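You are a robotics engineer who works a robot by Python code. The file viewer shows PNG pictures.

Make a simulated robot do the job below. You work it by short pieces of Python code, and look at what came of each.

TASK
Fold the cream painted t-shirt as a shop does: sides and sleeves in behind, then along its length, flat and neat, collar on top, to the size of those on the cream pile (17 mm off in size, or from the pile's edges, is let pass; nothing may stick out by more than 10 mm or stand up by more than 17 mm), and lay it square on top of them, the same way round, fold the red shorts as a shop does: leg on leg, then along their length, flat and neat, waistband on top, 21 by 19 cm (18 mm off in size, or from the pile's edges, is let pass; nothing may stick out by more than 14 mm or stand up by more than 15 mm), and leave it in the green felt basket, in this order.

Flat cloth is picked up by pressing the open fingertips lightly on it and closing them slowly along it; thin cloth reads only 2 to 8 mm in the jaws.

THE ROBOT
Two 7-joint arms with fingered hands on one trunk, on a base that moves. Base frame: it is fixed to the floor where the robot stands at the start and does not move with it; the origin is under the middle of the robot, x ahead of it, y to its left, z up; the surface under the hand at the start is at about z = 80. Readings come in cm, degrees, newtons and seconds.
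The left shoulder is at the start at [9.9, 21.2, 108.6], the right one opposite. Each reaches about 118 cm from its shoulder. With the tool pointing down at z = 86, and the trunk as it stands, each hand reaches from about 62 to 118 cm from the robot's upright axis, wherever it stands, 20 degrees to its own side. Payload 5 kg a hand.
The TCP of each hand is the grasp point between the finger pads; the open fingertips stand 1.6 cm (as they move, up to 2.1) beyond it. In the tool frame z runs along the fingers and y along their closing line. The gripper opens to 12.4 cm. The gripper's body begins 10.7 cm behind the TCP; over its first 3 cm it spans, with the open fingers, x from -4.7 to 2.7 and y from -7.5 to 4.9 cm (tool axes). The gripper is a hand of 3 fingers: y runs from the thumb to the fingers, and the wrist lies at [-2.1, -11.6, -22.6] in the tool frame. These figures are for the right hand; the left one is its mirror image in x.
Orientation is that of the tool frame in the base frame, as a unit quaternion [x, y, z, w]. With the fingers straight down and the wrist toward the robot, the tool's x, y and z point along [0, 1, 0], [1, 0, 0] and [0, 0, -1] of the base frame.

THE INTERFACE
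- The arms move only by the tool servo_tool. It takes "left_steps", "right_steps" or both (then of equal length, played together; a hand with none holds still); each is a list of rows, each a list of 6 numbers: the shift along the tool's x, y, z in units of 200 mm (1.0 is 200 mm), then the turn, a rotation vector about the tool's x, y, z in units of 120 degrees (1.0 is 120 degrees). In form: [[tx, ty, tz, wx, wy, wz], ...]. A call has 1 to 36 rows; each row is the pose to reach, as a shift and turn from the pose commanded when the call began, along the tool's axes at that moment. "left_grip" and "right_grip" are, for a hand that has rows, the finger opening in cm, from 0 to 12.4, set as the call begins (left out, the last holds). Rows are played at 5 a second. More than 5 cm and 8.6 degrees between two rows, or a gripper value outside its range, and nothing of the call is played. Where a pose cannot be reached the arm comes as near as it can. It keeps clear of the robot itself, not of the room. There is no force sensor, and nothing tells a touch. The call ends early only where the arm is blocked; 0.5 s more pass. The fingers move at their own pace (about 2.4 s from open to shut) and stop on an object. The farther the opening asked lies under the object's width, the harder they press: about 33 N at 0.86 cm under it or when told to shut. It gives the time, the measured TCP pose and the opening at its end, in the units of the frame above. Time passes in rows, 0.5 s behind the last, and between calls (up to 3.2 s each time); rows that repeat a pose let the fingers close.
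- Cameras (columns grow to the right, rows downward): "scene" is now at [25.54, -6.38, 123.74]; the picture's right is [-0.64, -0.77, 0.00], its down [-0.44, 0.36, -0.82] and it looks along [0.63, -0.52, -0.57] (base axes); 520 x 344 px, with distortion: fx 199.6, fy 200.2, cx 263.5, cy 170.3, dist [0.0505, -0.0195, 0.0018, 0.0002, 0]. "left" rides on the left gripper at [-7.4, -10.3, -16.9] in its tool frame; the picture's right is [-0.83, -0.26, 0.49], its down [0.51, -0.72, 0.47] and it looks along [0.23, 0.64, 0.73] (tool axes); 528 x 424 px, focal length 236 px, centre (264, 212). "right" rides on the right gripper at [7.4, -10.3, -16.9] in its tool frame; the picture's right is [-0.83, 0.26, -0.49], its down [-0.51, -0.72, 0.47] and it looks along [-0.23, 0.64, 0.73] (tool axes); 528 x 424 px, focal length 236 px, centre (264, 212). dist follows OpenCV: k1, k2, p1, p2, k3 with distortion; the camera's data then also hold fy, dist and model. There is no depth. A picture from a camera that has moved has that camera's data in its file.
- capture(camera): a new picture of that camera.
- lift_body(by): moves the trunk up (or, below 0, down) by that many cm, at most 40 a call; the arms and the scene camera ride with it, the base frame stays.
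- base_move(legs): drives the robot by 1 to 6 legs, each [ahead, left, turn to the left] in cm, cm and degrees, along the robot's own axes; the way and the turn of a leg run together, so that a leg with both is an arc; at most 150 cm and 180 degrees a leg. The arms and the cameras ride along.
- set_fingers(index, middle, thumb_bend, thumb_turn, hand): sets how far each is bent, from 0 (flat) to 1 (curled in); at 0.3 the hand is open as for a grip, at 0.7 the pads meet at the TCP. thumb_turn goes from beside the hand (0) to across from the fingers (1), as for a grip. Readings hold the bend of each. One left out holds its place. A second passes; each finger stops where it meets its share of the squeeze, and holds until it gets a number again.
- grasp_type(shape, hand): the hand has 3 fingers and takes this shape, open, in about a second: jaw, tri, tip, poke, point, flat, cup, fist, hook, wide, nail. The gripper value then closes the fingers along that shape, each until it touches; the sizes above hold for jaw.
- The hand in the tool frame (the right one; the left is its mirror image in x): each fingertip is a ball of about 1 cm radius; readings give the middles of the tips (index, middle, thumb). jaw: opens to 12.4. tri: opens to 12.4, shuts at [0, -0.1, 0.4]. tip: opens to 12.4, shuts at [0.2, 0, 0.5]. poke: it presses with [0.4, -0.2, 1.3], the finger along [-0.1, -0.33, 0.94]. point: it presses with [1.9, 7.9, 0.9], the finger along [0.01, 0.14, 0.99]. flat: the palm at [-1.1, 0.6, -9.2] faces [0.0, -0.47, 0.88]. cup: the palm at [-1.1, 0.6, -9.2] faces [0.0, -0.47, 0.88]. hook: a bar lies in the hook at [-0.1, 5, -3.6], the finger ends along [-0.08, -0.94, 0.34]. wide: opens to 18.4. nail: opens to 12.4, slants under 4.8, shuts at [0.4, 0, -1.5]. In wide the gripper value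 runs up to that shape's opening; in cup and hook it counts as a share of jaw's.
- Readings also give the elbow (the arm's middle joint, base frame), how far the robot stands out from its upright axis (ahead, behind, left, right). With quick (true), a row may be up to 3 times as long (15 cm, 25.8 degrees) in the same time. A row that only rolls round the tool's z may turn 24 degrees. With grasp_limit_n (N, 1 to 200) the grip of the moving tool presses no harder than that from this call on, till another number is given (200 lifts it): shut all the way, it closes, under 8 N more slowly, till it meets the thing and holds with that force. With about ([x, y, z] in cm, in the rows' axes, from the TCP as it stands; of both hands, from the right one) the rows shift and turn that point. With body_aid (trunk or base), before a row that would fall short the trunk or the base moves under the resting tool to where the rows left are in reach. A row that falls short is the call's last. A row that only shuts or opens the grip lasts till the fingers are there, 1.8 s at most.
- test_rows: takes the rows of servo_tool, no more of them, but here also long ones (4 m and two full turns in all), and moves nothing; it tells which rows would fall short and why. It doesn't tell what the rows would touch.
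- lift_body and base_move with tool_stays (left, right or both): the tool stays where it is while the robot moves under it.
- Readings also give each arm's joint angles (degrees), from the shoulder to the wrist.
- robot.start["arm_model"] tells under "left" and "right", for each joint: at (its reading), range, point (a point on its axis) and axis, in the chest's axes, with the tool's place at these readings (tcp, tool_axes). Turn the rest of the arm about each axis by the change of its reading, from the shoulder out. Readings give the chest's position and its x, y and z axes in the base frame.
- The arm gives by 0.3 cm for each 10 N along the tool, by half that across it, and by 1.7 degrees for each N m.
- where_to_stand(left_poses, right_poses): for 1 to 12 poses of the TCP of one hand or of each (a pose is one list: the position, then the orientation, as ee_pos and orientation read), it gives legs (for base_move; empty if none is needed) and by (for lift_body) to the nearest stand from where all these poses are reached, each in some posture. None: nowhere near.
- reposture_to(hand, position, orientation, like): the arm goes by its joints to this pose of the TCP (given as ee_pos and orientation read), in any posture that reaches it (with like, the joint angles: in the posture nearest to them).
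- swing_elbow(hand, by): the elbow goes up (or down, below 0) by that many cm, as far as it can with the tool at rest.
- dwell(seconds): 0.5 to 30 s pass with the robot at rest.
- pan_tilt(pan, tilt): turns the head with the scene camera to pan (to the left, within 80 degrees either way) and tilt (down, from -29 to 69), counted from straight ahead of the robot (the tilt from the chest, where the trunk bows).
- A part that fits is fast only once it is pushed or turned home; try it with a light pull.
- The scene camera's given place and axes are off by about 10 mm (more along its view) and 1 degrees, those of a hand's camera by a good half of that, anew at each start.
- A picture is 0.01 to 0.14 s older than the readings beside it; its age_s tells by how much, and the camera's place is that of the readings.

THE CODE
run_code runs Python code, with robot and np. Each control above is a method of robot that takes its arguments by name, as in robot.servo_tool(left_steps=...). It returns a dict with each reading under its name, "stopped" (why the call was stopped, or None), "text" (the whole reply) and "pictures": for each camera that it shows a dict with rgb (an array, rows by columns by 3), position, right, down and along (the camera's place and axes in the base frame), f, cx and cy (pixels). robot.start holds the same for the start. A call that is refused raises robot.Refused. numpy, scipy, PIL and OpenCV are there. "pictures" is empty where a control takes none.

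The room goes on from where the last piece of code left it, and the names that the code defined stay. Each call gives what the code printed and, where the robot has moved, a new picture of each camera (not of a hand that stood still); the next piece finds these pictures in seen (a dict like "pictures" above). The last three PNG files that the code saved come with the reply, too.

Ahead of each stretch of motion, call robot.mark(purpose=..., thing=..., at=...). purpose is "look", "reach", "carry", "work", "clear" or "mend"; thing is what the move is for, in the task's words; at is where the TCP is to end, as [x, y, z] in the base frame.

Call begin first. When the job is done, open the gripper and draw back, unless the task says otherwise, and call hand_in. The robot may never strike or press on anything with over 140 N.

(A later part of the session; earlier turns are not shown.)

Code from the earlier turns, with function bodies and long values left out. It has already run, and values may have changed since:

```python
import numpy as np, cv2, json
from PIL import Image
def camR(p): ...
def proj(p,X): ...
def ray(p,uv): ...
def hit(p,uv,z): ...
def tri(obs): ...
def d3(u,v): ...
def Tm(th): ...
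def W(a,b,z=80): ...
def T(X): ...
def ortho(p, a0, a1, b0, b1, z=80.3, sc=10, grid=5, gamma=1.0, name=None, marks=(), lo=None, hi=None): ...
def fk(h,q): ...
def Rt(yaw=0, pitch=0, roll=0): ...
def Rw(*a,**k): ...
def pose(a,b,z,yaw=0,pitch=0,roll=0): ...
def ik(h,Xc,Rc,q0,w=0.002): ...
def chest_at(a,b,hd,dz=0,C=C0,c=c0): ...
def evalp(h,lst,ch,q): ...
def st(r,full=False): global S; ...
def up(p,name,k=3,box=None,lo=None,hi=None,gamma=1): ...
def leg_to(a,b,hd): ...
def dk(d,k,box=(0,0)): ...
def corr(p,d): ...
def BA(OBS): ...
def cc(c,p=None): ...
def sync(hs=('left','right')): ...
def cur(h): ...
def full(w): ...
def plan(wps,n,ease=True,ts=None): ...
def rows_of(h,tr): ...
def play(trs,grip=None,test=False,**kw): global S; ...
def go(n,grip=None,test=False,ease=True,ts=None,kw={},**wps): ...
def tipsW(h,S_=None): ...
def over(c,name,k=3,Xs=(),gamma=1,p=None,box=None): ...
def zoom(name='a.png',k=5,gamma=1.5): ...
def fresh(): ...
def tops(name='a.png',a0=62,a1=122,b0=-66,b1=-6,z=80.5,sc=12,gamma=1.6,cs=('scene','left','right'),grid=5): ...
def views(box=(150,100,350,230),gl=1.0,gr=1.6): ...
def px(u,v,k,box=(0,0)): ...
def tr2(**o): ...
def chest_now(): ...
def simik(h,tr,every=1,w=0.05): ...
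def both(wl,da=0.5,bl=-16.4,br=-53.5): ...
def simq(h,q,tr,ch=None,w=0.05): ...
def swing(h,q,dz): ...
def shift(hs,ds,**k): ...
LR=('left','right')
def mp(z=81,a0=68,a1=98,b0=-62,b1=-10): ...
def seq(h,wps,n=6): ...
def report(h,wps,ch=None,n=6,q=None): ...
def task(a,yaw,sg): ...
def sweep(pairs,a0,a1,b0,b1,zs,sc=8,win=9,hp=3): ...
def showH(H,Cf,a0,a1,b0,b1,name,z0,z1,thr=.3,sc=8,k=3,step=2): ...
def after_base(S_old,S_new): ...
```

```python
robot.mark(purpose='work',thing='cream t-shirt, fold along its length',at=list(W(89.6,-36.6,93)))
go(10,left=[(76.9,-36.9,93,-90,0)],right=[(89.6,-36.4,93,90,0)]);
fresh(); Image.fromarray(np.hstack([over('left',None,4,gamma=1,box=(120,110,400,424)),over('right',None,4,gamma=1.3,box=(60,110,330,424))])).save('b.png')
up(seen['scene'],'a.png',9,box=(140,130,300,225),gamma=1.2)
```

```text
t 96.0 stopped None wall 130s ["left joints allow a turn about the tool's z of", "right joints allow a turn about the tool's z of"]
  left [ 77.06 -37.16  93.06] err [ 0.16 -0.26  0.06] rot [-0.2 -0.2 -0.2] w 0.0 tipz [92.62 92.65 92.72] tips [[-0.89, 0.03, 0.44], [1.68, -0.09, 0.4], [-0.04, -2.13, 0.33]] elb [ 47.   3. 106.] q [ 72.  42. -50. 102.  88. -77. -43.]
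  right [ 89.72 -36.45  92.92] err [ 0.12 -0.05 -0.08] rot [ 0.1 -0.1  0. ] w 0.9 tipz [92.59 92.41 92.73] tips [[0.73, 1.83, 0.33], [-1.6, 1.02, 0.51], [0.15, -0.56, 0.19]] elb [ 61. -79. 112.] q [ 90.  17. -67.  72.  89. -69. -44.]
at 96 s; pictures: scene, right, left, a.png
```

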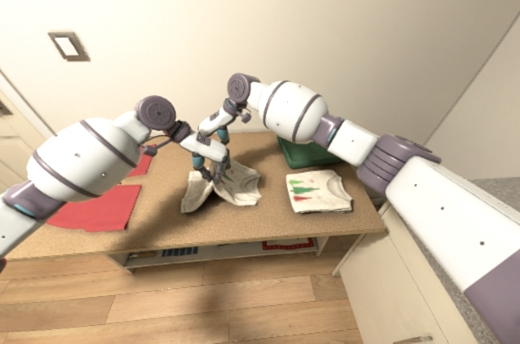

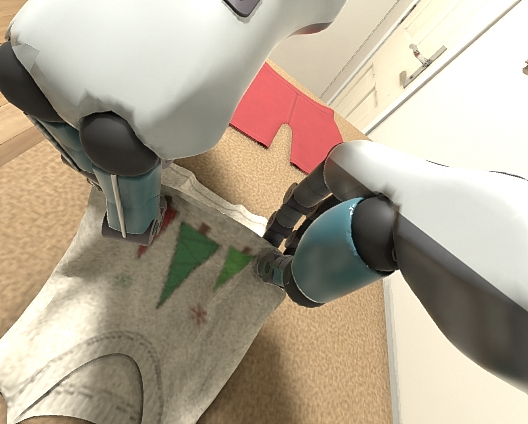

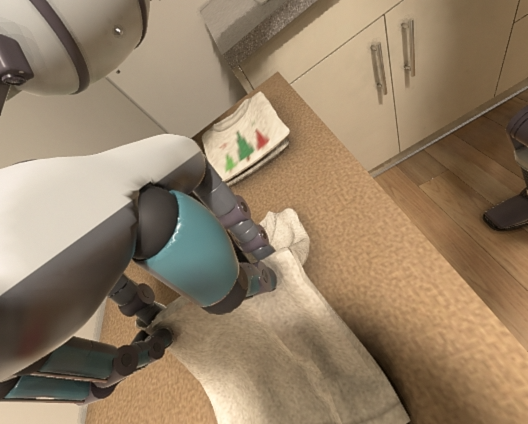

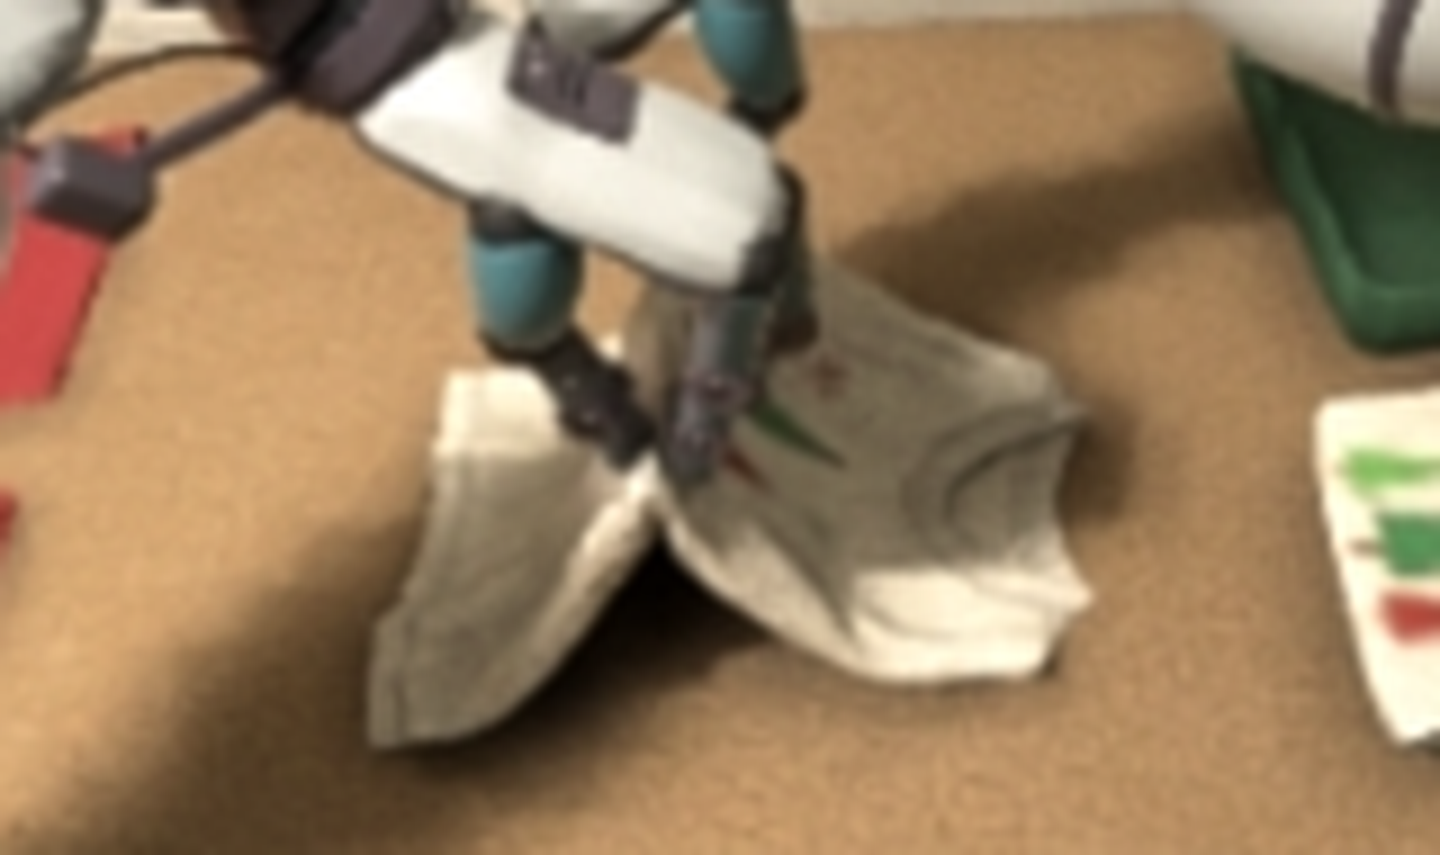

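```python
robot.mark(purpose='carry',thing='cream t-shirt',at=list(W(87,-46,108)))
go(14,left=[(76.9,-37,102,-90,0),(76.3,-39.5,106.5,-90,0),(74.5,-46.5,108,-90,0)],right=[(89.6,-36.5,102,90,0),(89.0,-39,106.5,90,0),(87.2,-46,108,90,0)]);
fresh(); Image.fromarray(np.hstack([over('left',None,3,gamma=1,box=(60,110,400,424)),over('right',None,3,gamma=1.3,box=(20,110,330,424))])).save('b.png')
up(seen['scene'],'a.png',10,box=(180,100,320,225),gamma=1.0)
```

```text
t 99.4 stopped None wall 103s ["left joints allow a turn about the tool's z of", "right joints allow a turn about the tool's z of"]
  left [ 74.7  -46.64 107.98] err [ 0.2  -0.14 -0.02] rot [-0.  -0.2 -0.2] w 0.0 tipz [107.54 107.57 107.65] tips [[-0.89, 0.03, 0.44], [1.68, -0.09, 0.4], [-0.04, -2.13, 0.33]] elb [ 54.  -2. 111.] q [ 85.  34. -51. 107.  90. -84. -26.]
  right [ 87.38 -46.18 107.99] err [ 0.18 -0.18 -0.01] rot [0. 0. 0.] w 0.9 tipz [107.66 107.48 107.8 ] tips [[0.73, 1.83, 0.33], [-1.6, 1.02, 0.51], [0.15, -0.56, 0.19]] elb [ 60. -88. 118.] q [ 97.  28. -62.  84.  96. -79. -38.]
at 100 s; pictures: scene, right, left, b.png, a.png
```

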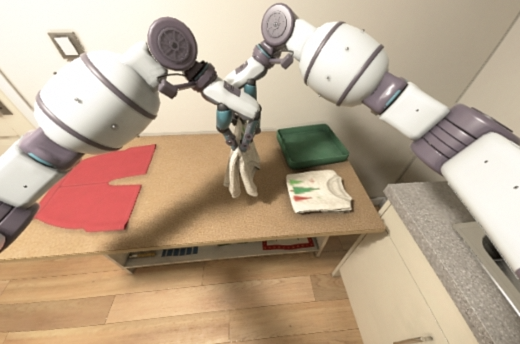

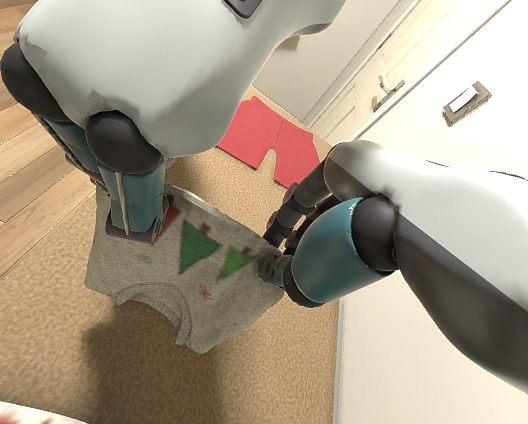

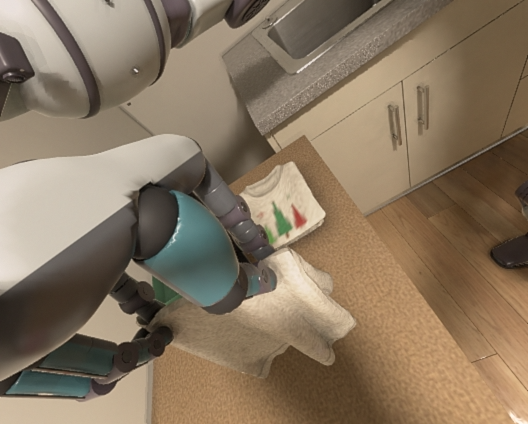

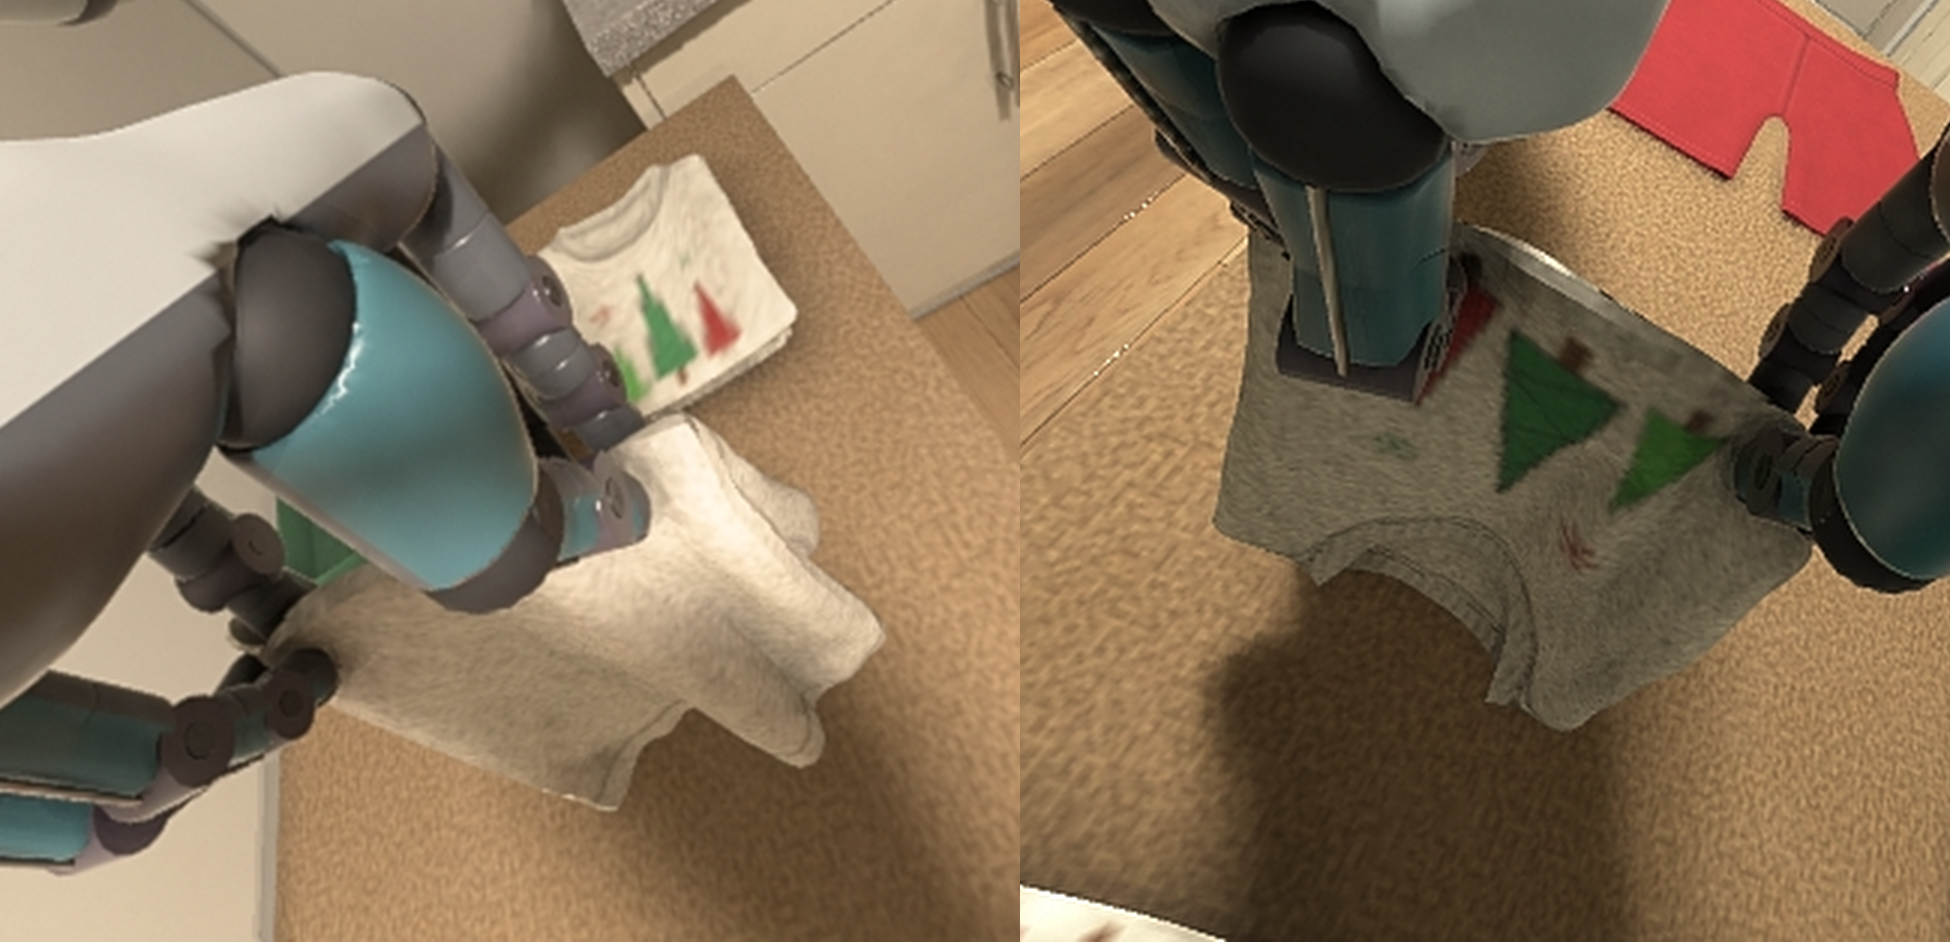

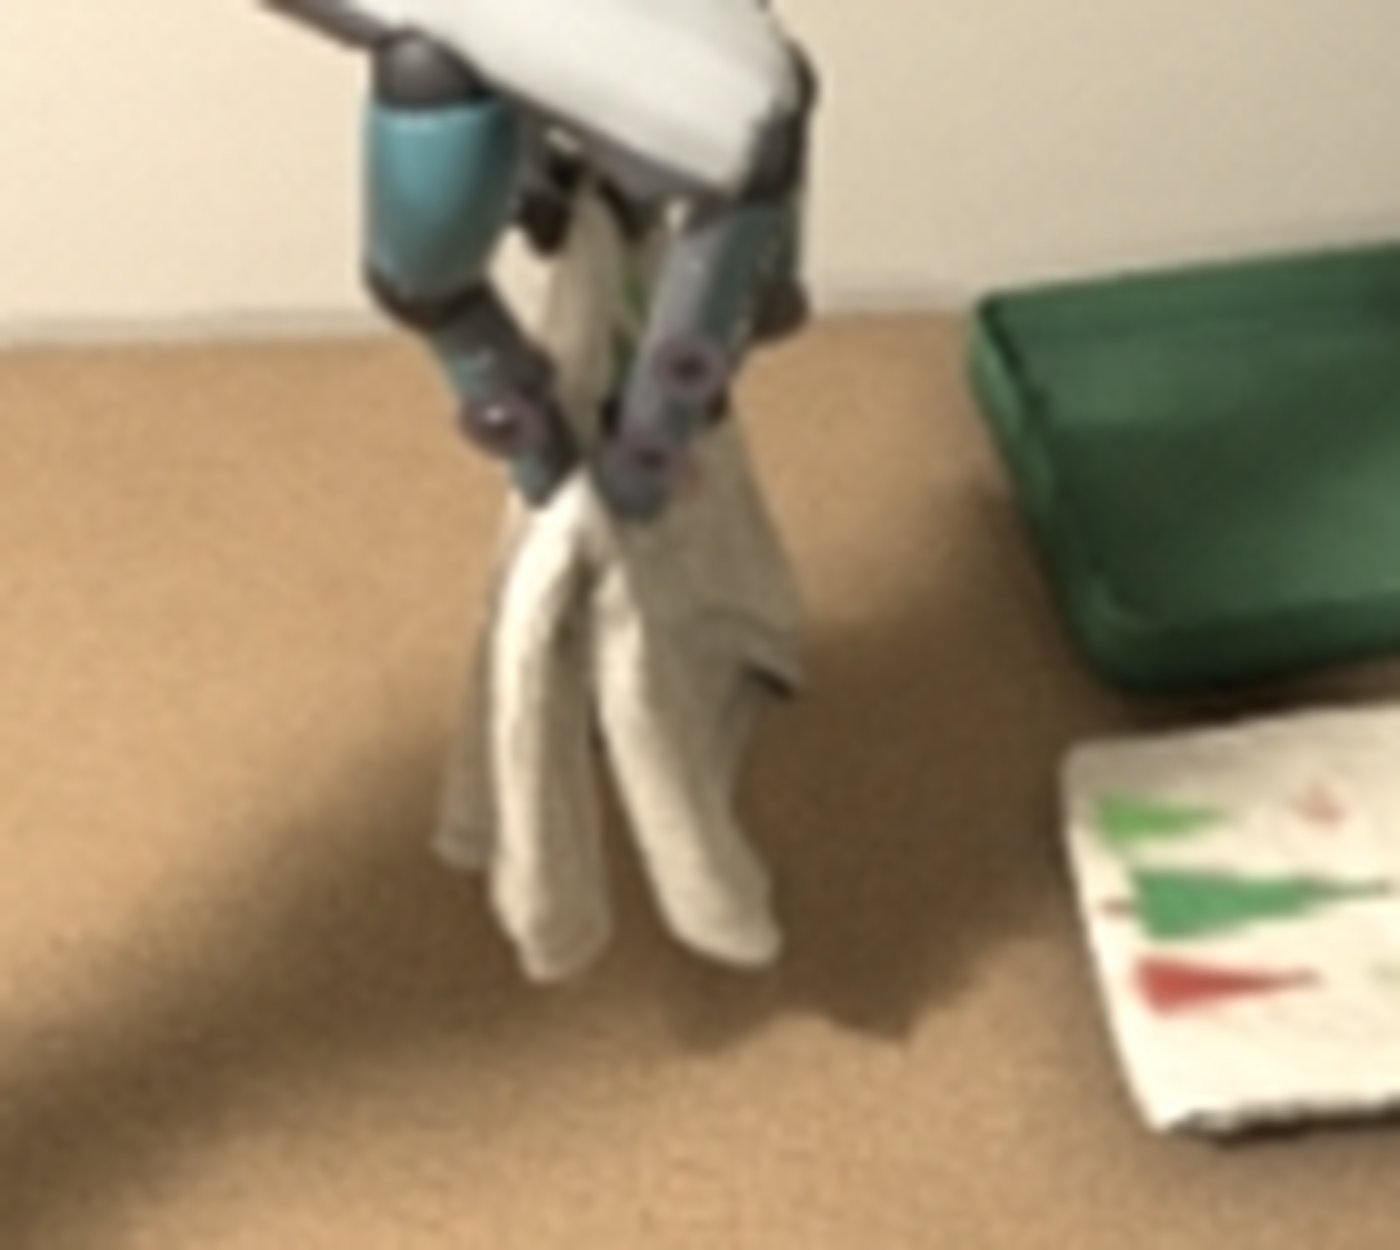

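```python
P7={k:dict(v) for k,v in seen.items()}
print('near shoulder',tr2(right=(85.5,284),scene=px(775,950,10,(180,100))))
print('far collar tip',tr2(right=(176.5,344),scene=px(795,692,10,(180,100))))
print('near hem',tr2(left=(354.5,321.5),scene=px(530,970,10,(180,100))))
print('mid hem',tr2(left=px(805,765,3,(60,110)),scene=px(445,860,10,(180,100))))
for nm,uv in dict(nc=(120,305),fs=(203,353)).items(): print(nm,[T(hit(cc('right'),uv,z)).round(1) for z in (85,86,87)])
print('far hem',[T(hit(cc('left'),(264,380),z)).round(1) for z in (86,87,88)])
ims=[ortho(cc(c),64,92,-90,-58,z=83.3,sc=24,grid=2,gamma=1.5) for c in ('scene','left')]
Image.fromarray(np.hstack(ims)).save('a.png')
```

```text
near shoulder (array([ 72.4, -50.2,  89. ]), [[-0.1, 0.1], [-0.0, -0.0]])
far collar tip (array([ 86.1, -52. ,  86.9]), [[0.9, -1.1], [0.4, 0.1]])
near hem (array([ 71.9, -42.1,  89.4]), [[0.1, 0.1], [0.0, -0.0]])
mid hem (array([ 77.7, -39. ,  88.3]), [[0.2, 0.2], [0.1, -0.0]])
nc [array([ 76.9, -50.1,  85. ]), array([ 77. , -50.3,  86. ]), array([ 77. , -50.5,  87. ])]
fs [array([ 90.6, -51.7,  85. ]), array([ 90.3, -51.8,  86. ]), array([ 90.1, -52. ,  87. ])]
far hem [array([ 88.9, -40.4,  86. ]), array([ 88.3, -40.3,  87. ]), array([ 87.8, -40.2,  88. ])]
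at 100 s; pictures: a.png
```

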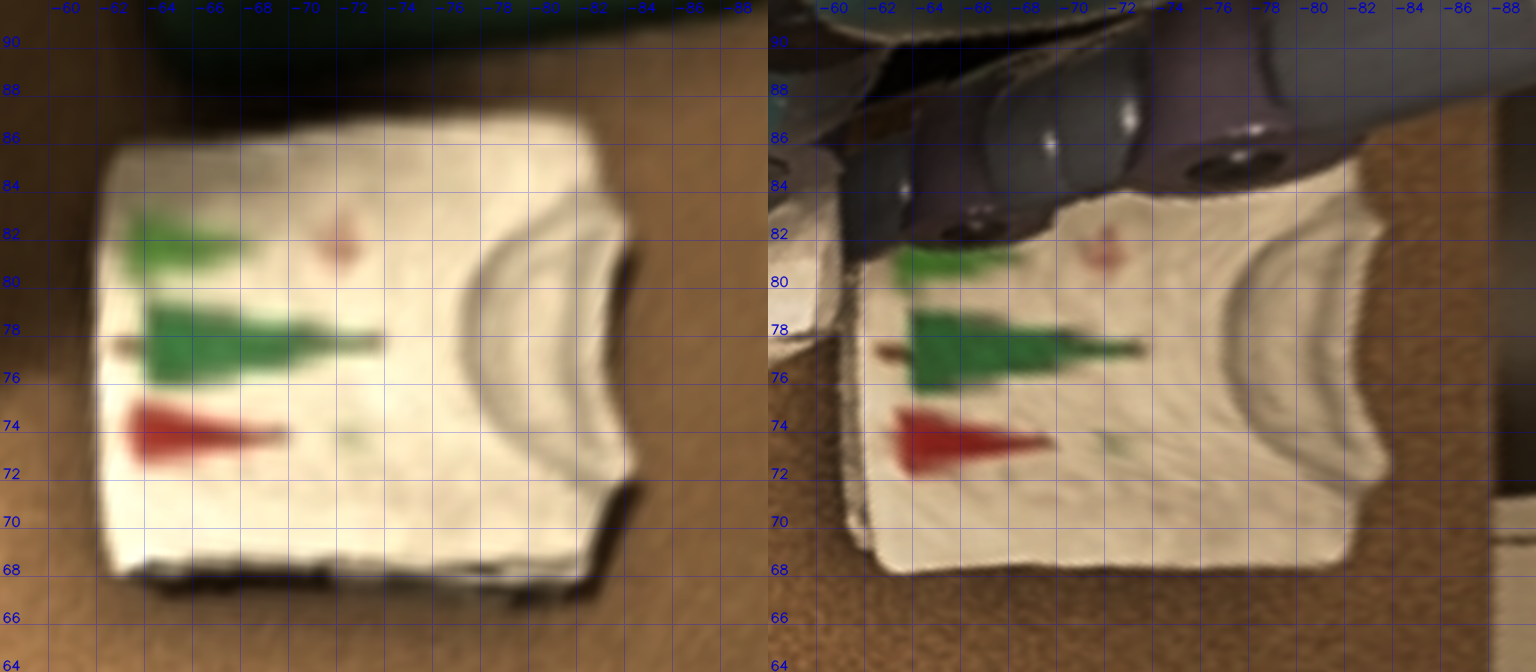

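```python
Image.fromarray(np.hstack([over('left',None,6,box=(210,80,340,180)),over('scene',None,6,box=(350,160,480,260))])).save('a.png')
def pair(b,z,pi,da=0,aL=70.55,aR=83.25):
    # b: pinch line; the left pinch lies 1.05 behind its TCP (thumb side), the right one 0.45 ahead
    c_,s_=np.cos(np.radians(pi)),np.sin(np.radians(pi))
    return (aL+da,b-0.1-1.05*c_+0.15,z+1.05*s_,-90,pi),(aR+da,b+0.1-0.45*c_+0.15,z+0.45*s_,90,-pi)
def pairs(l): 
    ps=[pair(*w) for w in l]; return dict(left=[p[0] for p in ps],right=[p[1] for p in ps])
print(pair(-45.7,108,0,3.95),cur('left'),cur('right'))
trs=plan(pairs([(-62,107.8,12,1.5),(-78,107,30,0)]),22)
for h in LR: simik(h,trs[h],21)
play(trs,test=True);
```

```text
((74.5, np.float64(-46.7), np.float64(108.0), -90, 0), (87.2, np.float64(-45.900000000000006), np.float64(108.0), 90, 0)) [ 74.5 -46.5 108.  -90.   -0.    0. ] [ 87.2 -46.  108.   90.   -0.    0. ]
left [ 74.4 -46.9 108.  -90.    0.2   0. ] [ 85.  34. -51. 108.  90. -84. -25.] err 0.0 marg 31 elb [ 55.  -2. 111.] wr [ 77. -35. 131.]
left [ 70.6 -78.9 107.5 -90.   30.    0. ] [ 76.   9. -54. 101.  77. -56. -21.] err 0.0 marg 32 elb [ 56. -22. 101.] wr [ 73. -58. 121.]
right [ 87.1 -46.4 108.   90.   -0.2   0. ] [ 97.  28. -62.  85.  96. -79. -38.] err 0.0 marg 36 elb [ 60. -88. 118.] wr [ 89. -58. 131.]
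right [ 83.2 -78.1 107.2  90.  -30.    0. ] [102.  49. -70.  93.  89. -98. -47.] err 0.0 marg 17 elb [  51. -103.  123.] wr [ 85. -77. 133.]
every row is in reach
left fingertips at the last pose, as now bent (base frame): [[32.4, -100.6, 107.3], [34.8, -101.5, 107.3], [33.9, -99.2, 106.3]]
right fingertips at the last pose, as now bent (base frame): [[45.0, -103.4, 106.0], [46.9, -105.1, 106.2], [44.8, -105.4, 107.3]]
at 101 s; pictures: scene, a.png
```

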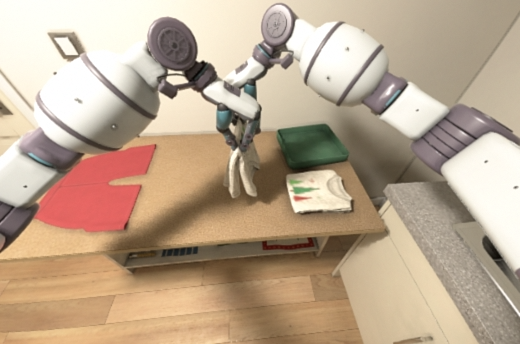

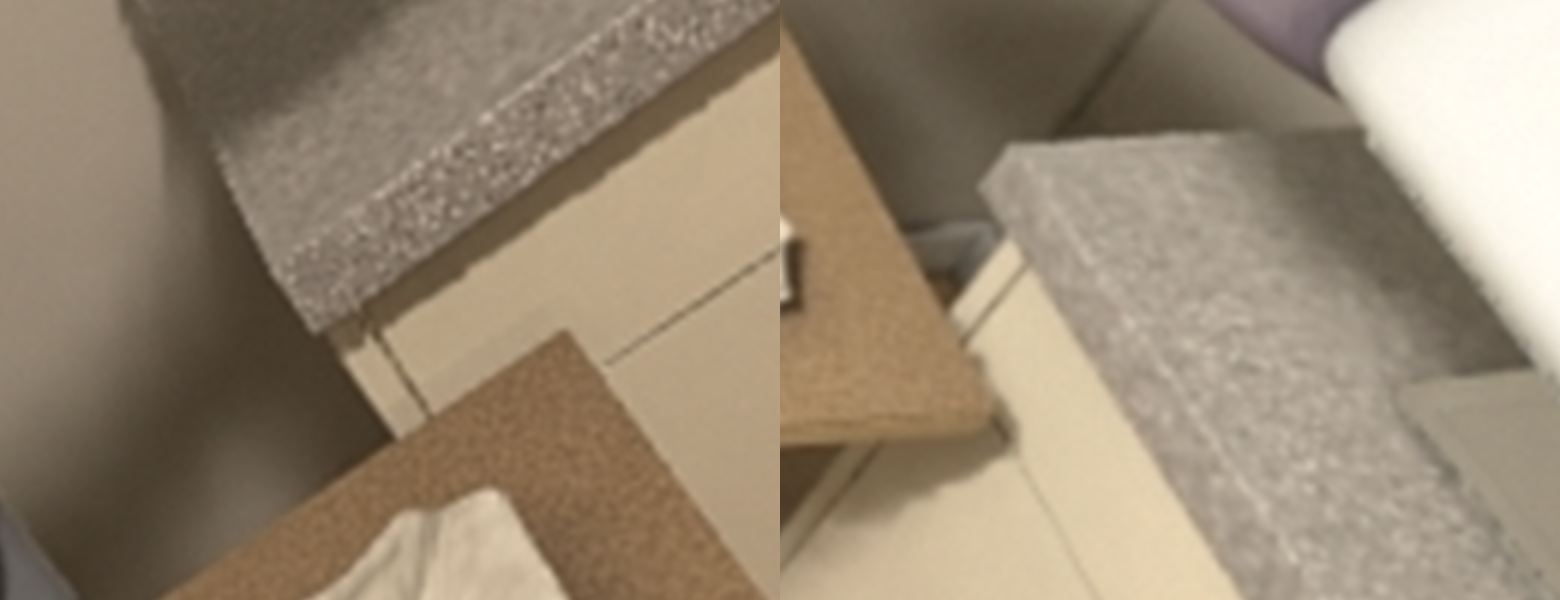

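```python
print('counter low corner',tr2(left=px(312,333,6,(210,80)),scene=px(978-780,187,6,(350,160))),'top',tr2(left=px(275,258,6,(210,80)),scene=px(1012-780,145,6,(350,160))))
robot.mark(purpose='carry',thing='cream t-shirt onto the cream pile',at=list(W(83.25,-78,107.2)))
play(trs);
fresh(); Image.fromarray(np.hstack([over('left',None,3,gamma=1,box=(100,110,440,424)),over('right',None,3,gamma=1.3,box=(20,110,330,424))])).save('b.png')
up(seen['scene'],'a.png',10,box=(270,110,410,230),gamma=1.0)
```

```text
counter low corner (array([ 72.1, -94.1,  86.8]), [[-0.5, -0.2], [-0.2, 0.4]]) top (array([ 71.5, -93.6,  91.4]), [[-0.6, -0.3], [-0.2, 0.5]])
t 105.8 stopped None wall 133s ["left joints allow a turn about the tool's z of", "right joints allow a turn about the tool's z of"]
  left [ 70.67 -78.99 107.61] err [ 0.12 -0.13  0.08] rot [-0.1 -0.   0. ] w 0.0 tipz [107.39 107.23 106.44] tips [[-0.88, 0.14, 0.34], [1.65, 0.05, 0.47], [-0.02, -1.9, 0.25]] elb [ 56. -22. 101.] q [ 75.   9. -54. 101.  76. -56. -22.]
  right [ 83.31 -78.28 107.06] err [ 0.06 -0.15 -0.16] rot [-0.3  0.1 -0.3] w 0.39 tipz [105.87 106.19 107.14] tips [[0.73, 1.83, 0.33], [-1.67, 0.75, 0.57], [0.3, -0.52, 0.21]] elb [  51. -102.  123.] q [101.  49. -67.  92.  88. -99. -48.]
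at 106 s; pictures: scene, right, left, b.png, a.png
```

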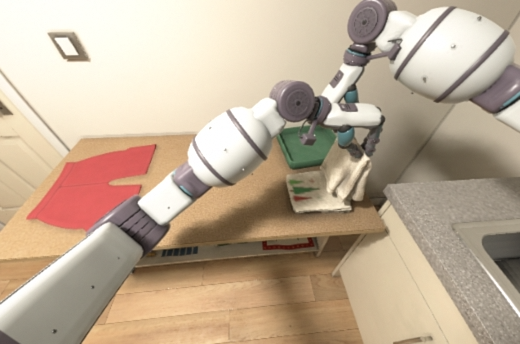

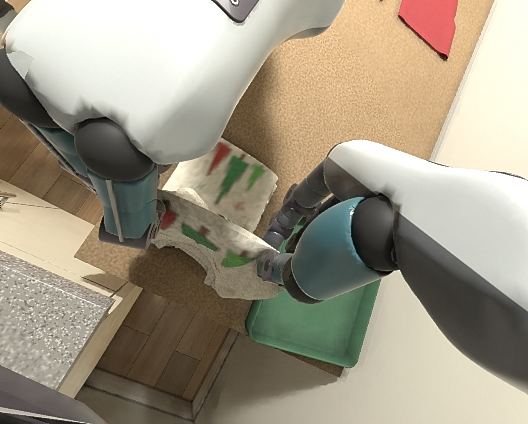

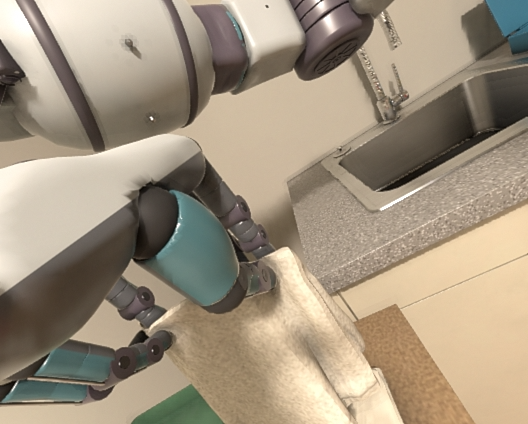

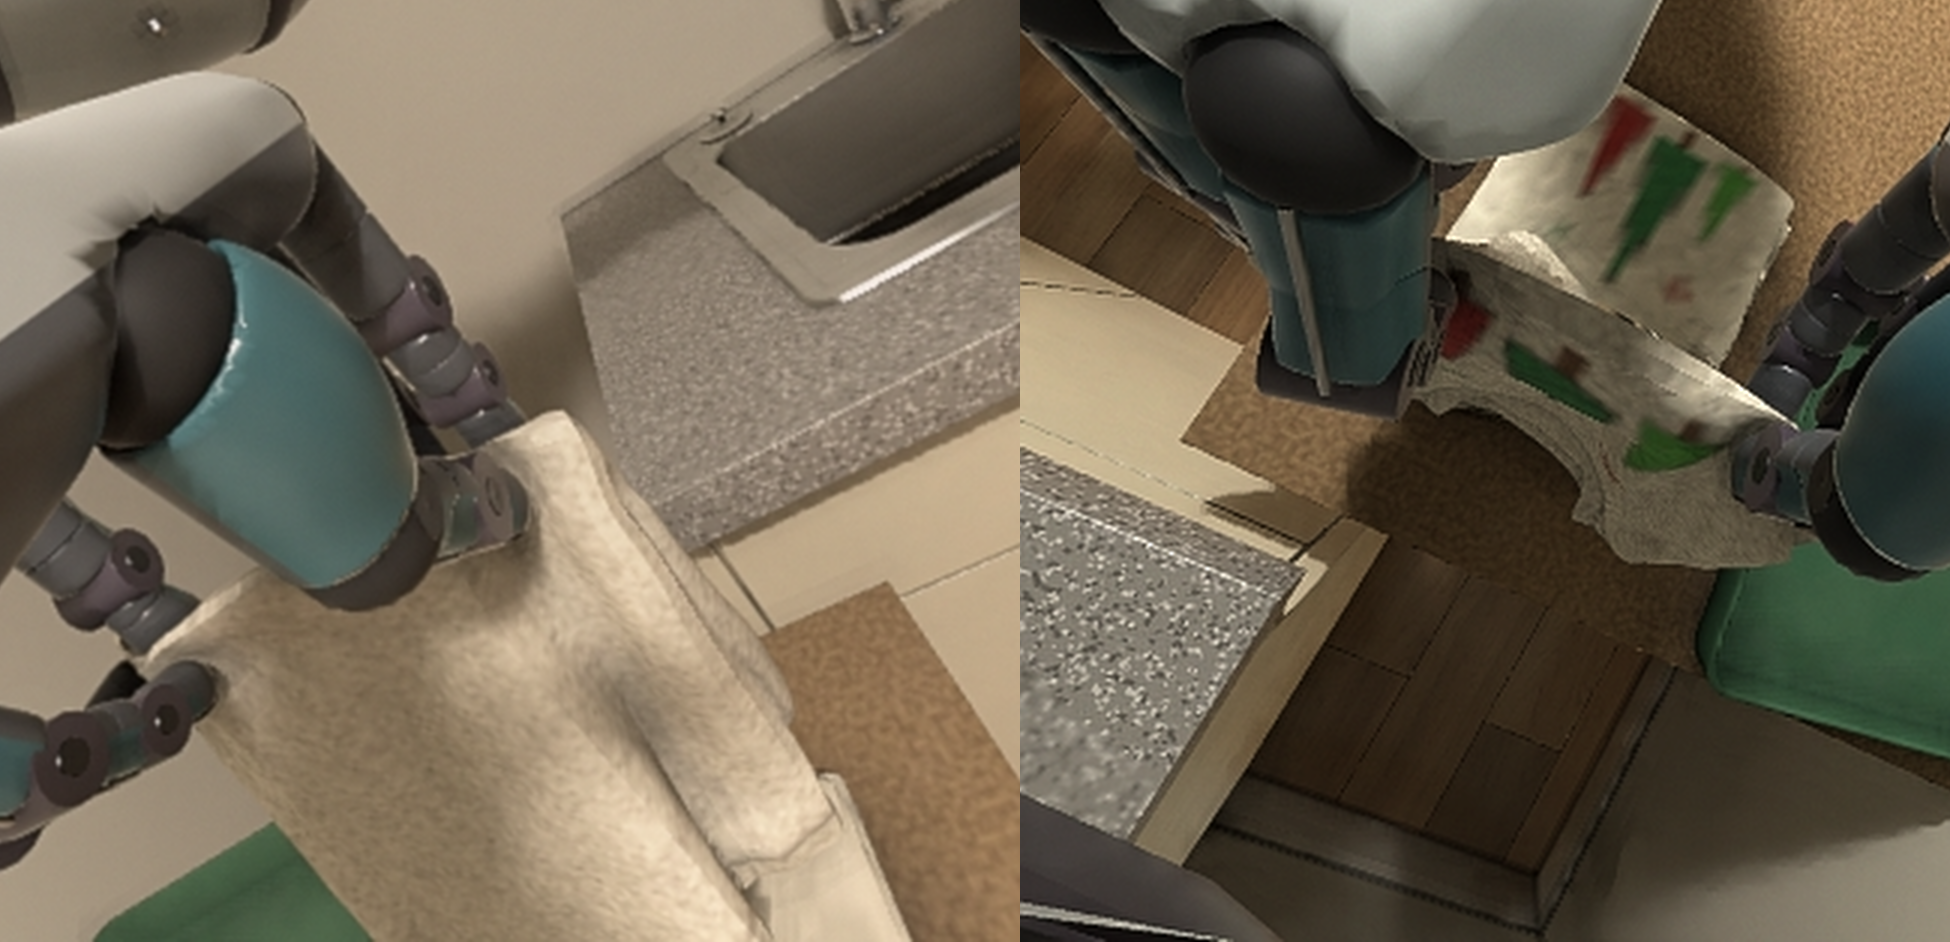

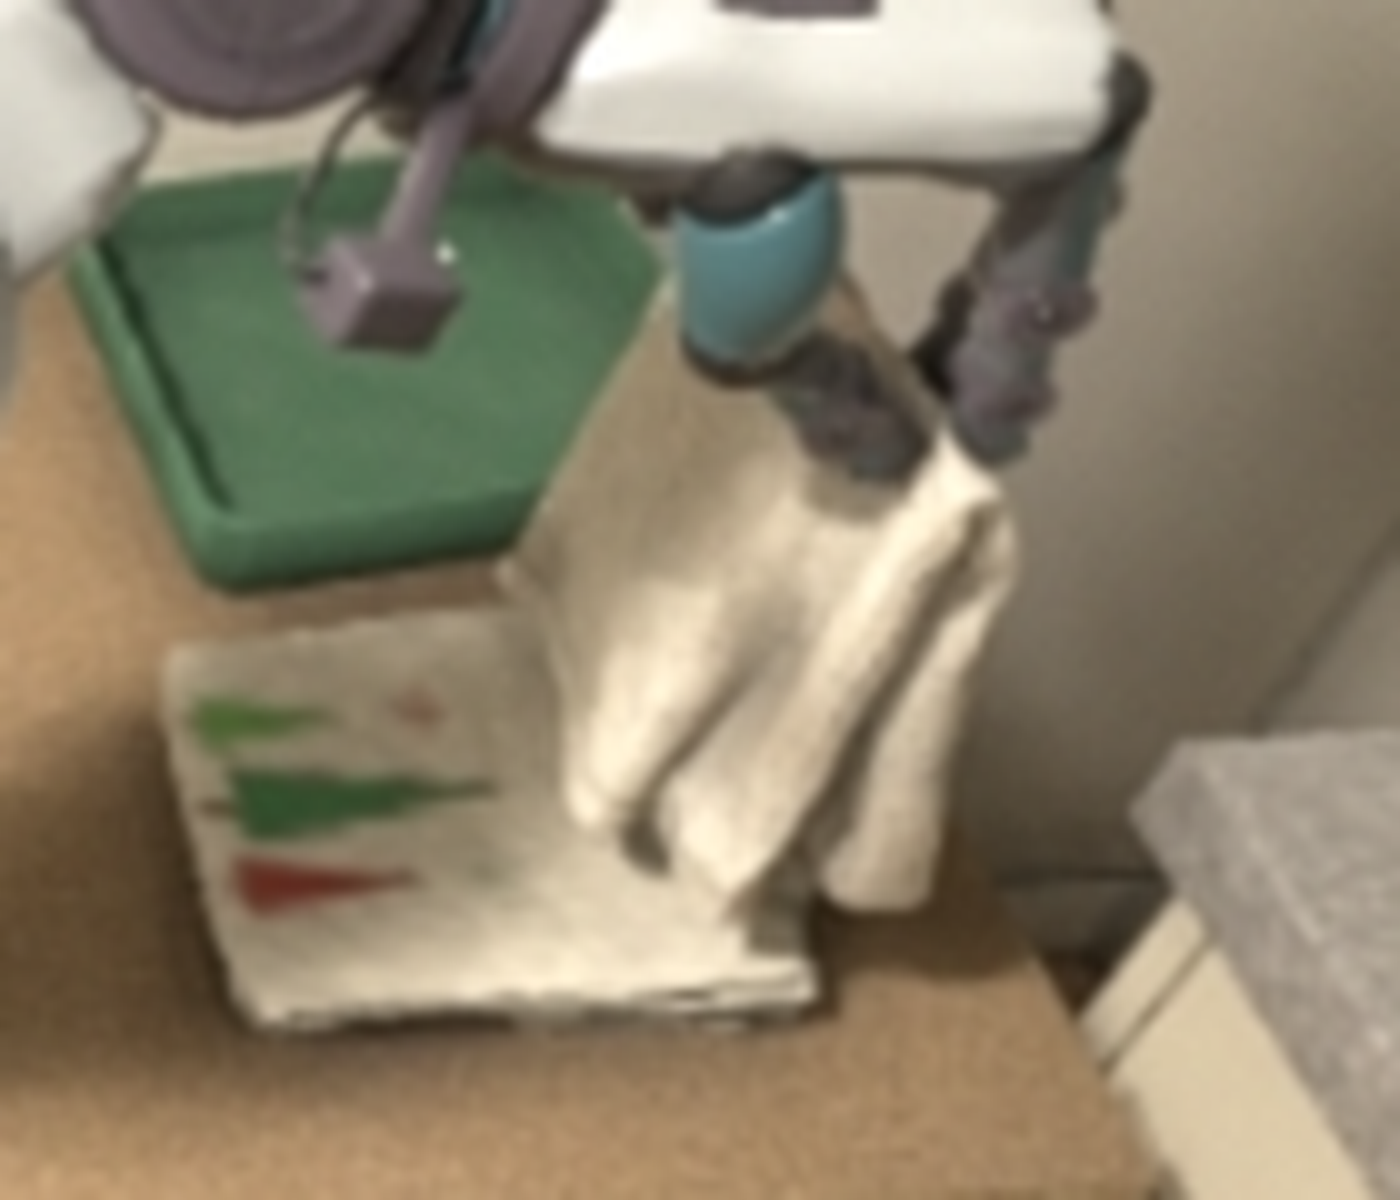

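```python
bx=(270,110)
print('near hem',tr2(left=px(835,815,3,(100,110)),scene=px(735,908,10,bx)))
print('near shoulder',tr2(left=px(792,720,3,(100,110)),scene=px(905,910,10,bx)))
for nm,uv in dict(farhem=(500,572),wave=(585,820),valley=(665,860)).items(): print(nm,[T(hit(cc('scene'),px(*uv,10,bx),z)).round(1) for z in (87,88,89)])
for nm,uv in dict(nc=(1440,412),fc=(1575,522),fs=(1622,562),wave=(1525,232)).items(): print(nm,[T(hit(cc('right'),px(uv[0]-1020,uv[1],3,(20,110)),z)).round(1) for z in (86,87,88)])
```

```text
near hem (array([ 68. , -77.8,  88.7]), [[-1.7, -3.2], [-0.9, 0.3]])
near shoulder (array([ 68.8, -84. ,  86.2]), [[-4.6, -7.7], [-2.8, 1.3]])
farhem [array([ 85.4, -75.6,  87. ]), array([ 84.4, -75.1,  88. ]), array([ 83.5, -74.6,  89. ])]
wave [array([ 73.2, -75.1,  87. ]), array([ 72.5, -74.7,  88. ]), array([ 71.7, -74.2,  89. ])]
valley [array([ 71.3, -77.3,  87. ]), array([ 70.6, -76.8,  88. ]), array([ 69.9, -76.3,  89. ])]
nc [array([ 73.2, -84.2,  86. ]), array([ 73.3, -84.1,  87. ]), array([ 73.3, -84. ,  88. ])]
fc [array([ 82.5, -86.2,  86. ]), array([ 82.3, -86. ,  87. ]), array([ 82.1, -85.9,  88. ])]
fs [array([ 86., -87.,  86.]), array([ 85.7, -86.8,  87. ]), array([ 85.5, -86.6,  88. ])]
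wave [array([ 71.9, -73.6,  86. ]), array([ 72. , -73.7,  87. ]), array([ 72.1, -73.8,  88. ])]
at 106 s; pictures: none, as the robot has not moved
```

```python
arc=[(-83.5,105.5,31),(-85.3,102.6,32),(-84.3,101.6,32),(-80,101.0,34),(-75,98.3,37),(-70.5,93.8,40),(-67.4,89.5,43),(-65.5,87,45),(-63.6,86,45)]
for dz in (0,6):
  for h in LR:
    q=np.array(S[h+'_joint angles'],float)
    if h=='left' and dz: q=swing(h,q,dz)
    o=simq(h,q,plan(pairs(arc),20)[h]); pt=o[-1][3]
    print(dz,h,o[-1][0].round(),'minmarg %.0f'%min(x[2] for x in o),'elb',pt[3].round(),'fore',pt[4].round(),'wr',pt[5].round())
```

```text
0 left [ 49.  21. -43.  96. 102. -51. -68.] minmarg 26 elb [ 39. -12.  89.] fore [ 51. -20.  89.] wr [ 73. -40.  94.]
0 right [ 93.  31. -82.  87.  69. -93. -35.] minmarg 16 elb [ 58. -90. 114.] fore [ 68. -81. 112.] wr [ 85. -56. 110.]
6 left [ 54.  25. -51.  96. 110. -44. -71.] minmarg 31 elb [42. -8. 92.] fore [ 53. -18.  91.] wr [ 73. -40.  94.]
6 right [ 93.  31. -82.  87.  69. -93. -35.] minmarg 16 elb [ 58. -90. 114.] fore [ 68. -81. 112.] wr [ 85. -56. 110.]
at 106 s; pictures: none, as the robot has not moved
```

```python
robot.mark(purpose='carry',thing='cream t-shirt onto the cream pile',at=list(W(83.25,-63.7,86.3)))
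st(robot.swing_elbow(hand='left',by=9))
arc=[(-83.5,105.5,31),(-85.3,102.6,32),(-84.3,101.6,32),(-80,101.0,33),(-75,98.3,35),(-71.5,94.9,37)]
go(22,**pairs(arc));
fresh(); Image.fromarray(np.hstack([over('left',None,3,gamma=1,box=(100,110,440,424)),over('right',None,3,gamma=1.3,box=(20,110,330,424))])).save('b.png')
up(seen['scene'],'a.png',10,box=(260,120,400,230),gamma=1.0)
```

```text
t 107.3 stopped None
left [ 70.67 -79.04 107.63] z [-0.   -0.5  -0.87] y [-0.   -0.87  0.5 ] w 0.0 q [87.1, 15.3, -68.3, 100.6, 85.2, -42.3, -18.6] elb [ 60. -17. 110.]
right [ 83.32 -78.29 107.05] z [-0.   -0.5  -0.87] y [-0.    0.87 -0.5 ] w 0.39 q [101.2, 49.0, -68.5, 92.2, 88.4, -98.3, -48.0] elb [  51. -103.  123.]
t 112.2 stopped None wall 162s ["left joints allow a turn about the tool's z of", "right joints allow a turn about the tool's z of"]
  left [ 70.68 -72.5   95.44] err [ 0.13 -0.21 -0.09] rot [ 0.5  0.2 -0.2] w 0.0 tipz [95.25 95.09 94.11] tips [[-0.88, 0.14, 0.34], [1.65, 0.05, 0.47], [-0.02, -1.9, 0.25]] elb [ 52. -11. 100.] q [ 72.  23. -66. 101.  95. -36. -42.]
  right [ 83.21 -71.53  95.15] err [-0.04  0.08 -0.02] rot [-0.3  0.1 -0.1] w 0.38 tipz [93.79 94.24 95.29] tips [[0.73, 1.83, 0.33], [-1.67, 0.75, 0.57], [0.3, -0.52, 0.21]] elb [ 53. -98. 118.] q [ 96.  42. -75.  92.  78. -94. -41.]
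at 112 s; pictures: scene, right, left, b.png, a.png
```

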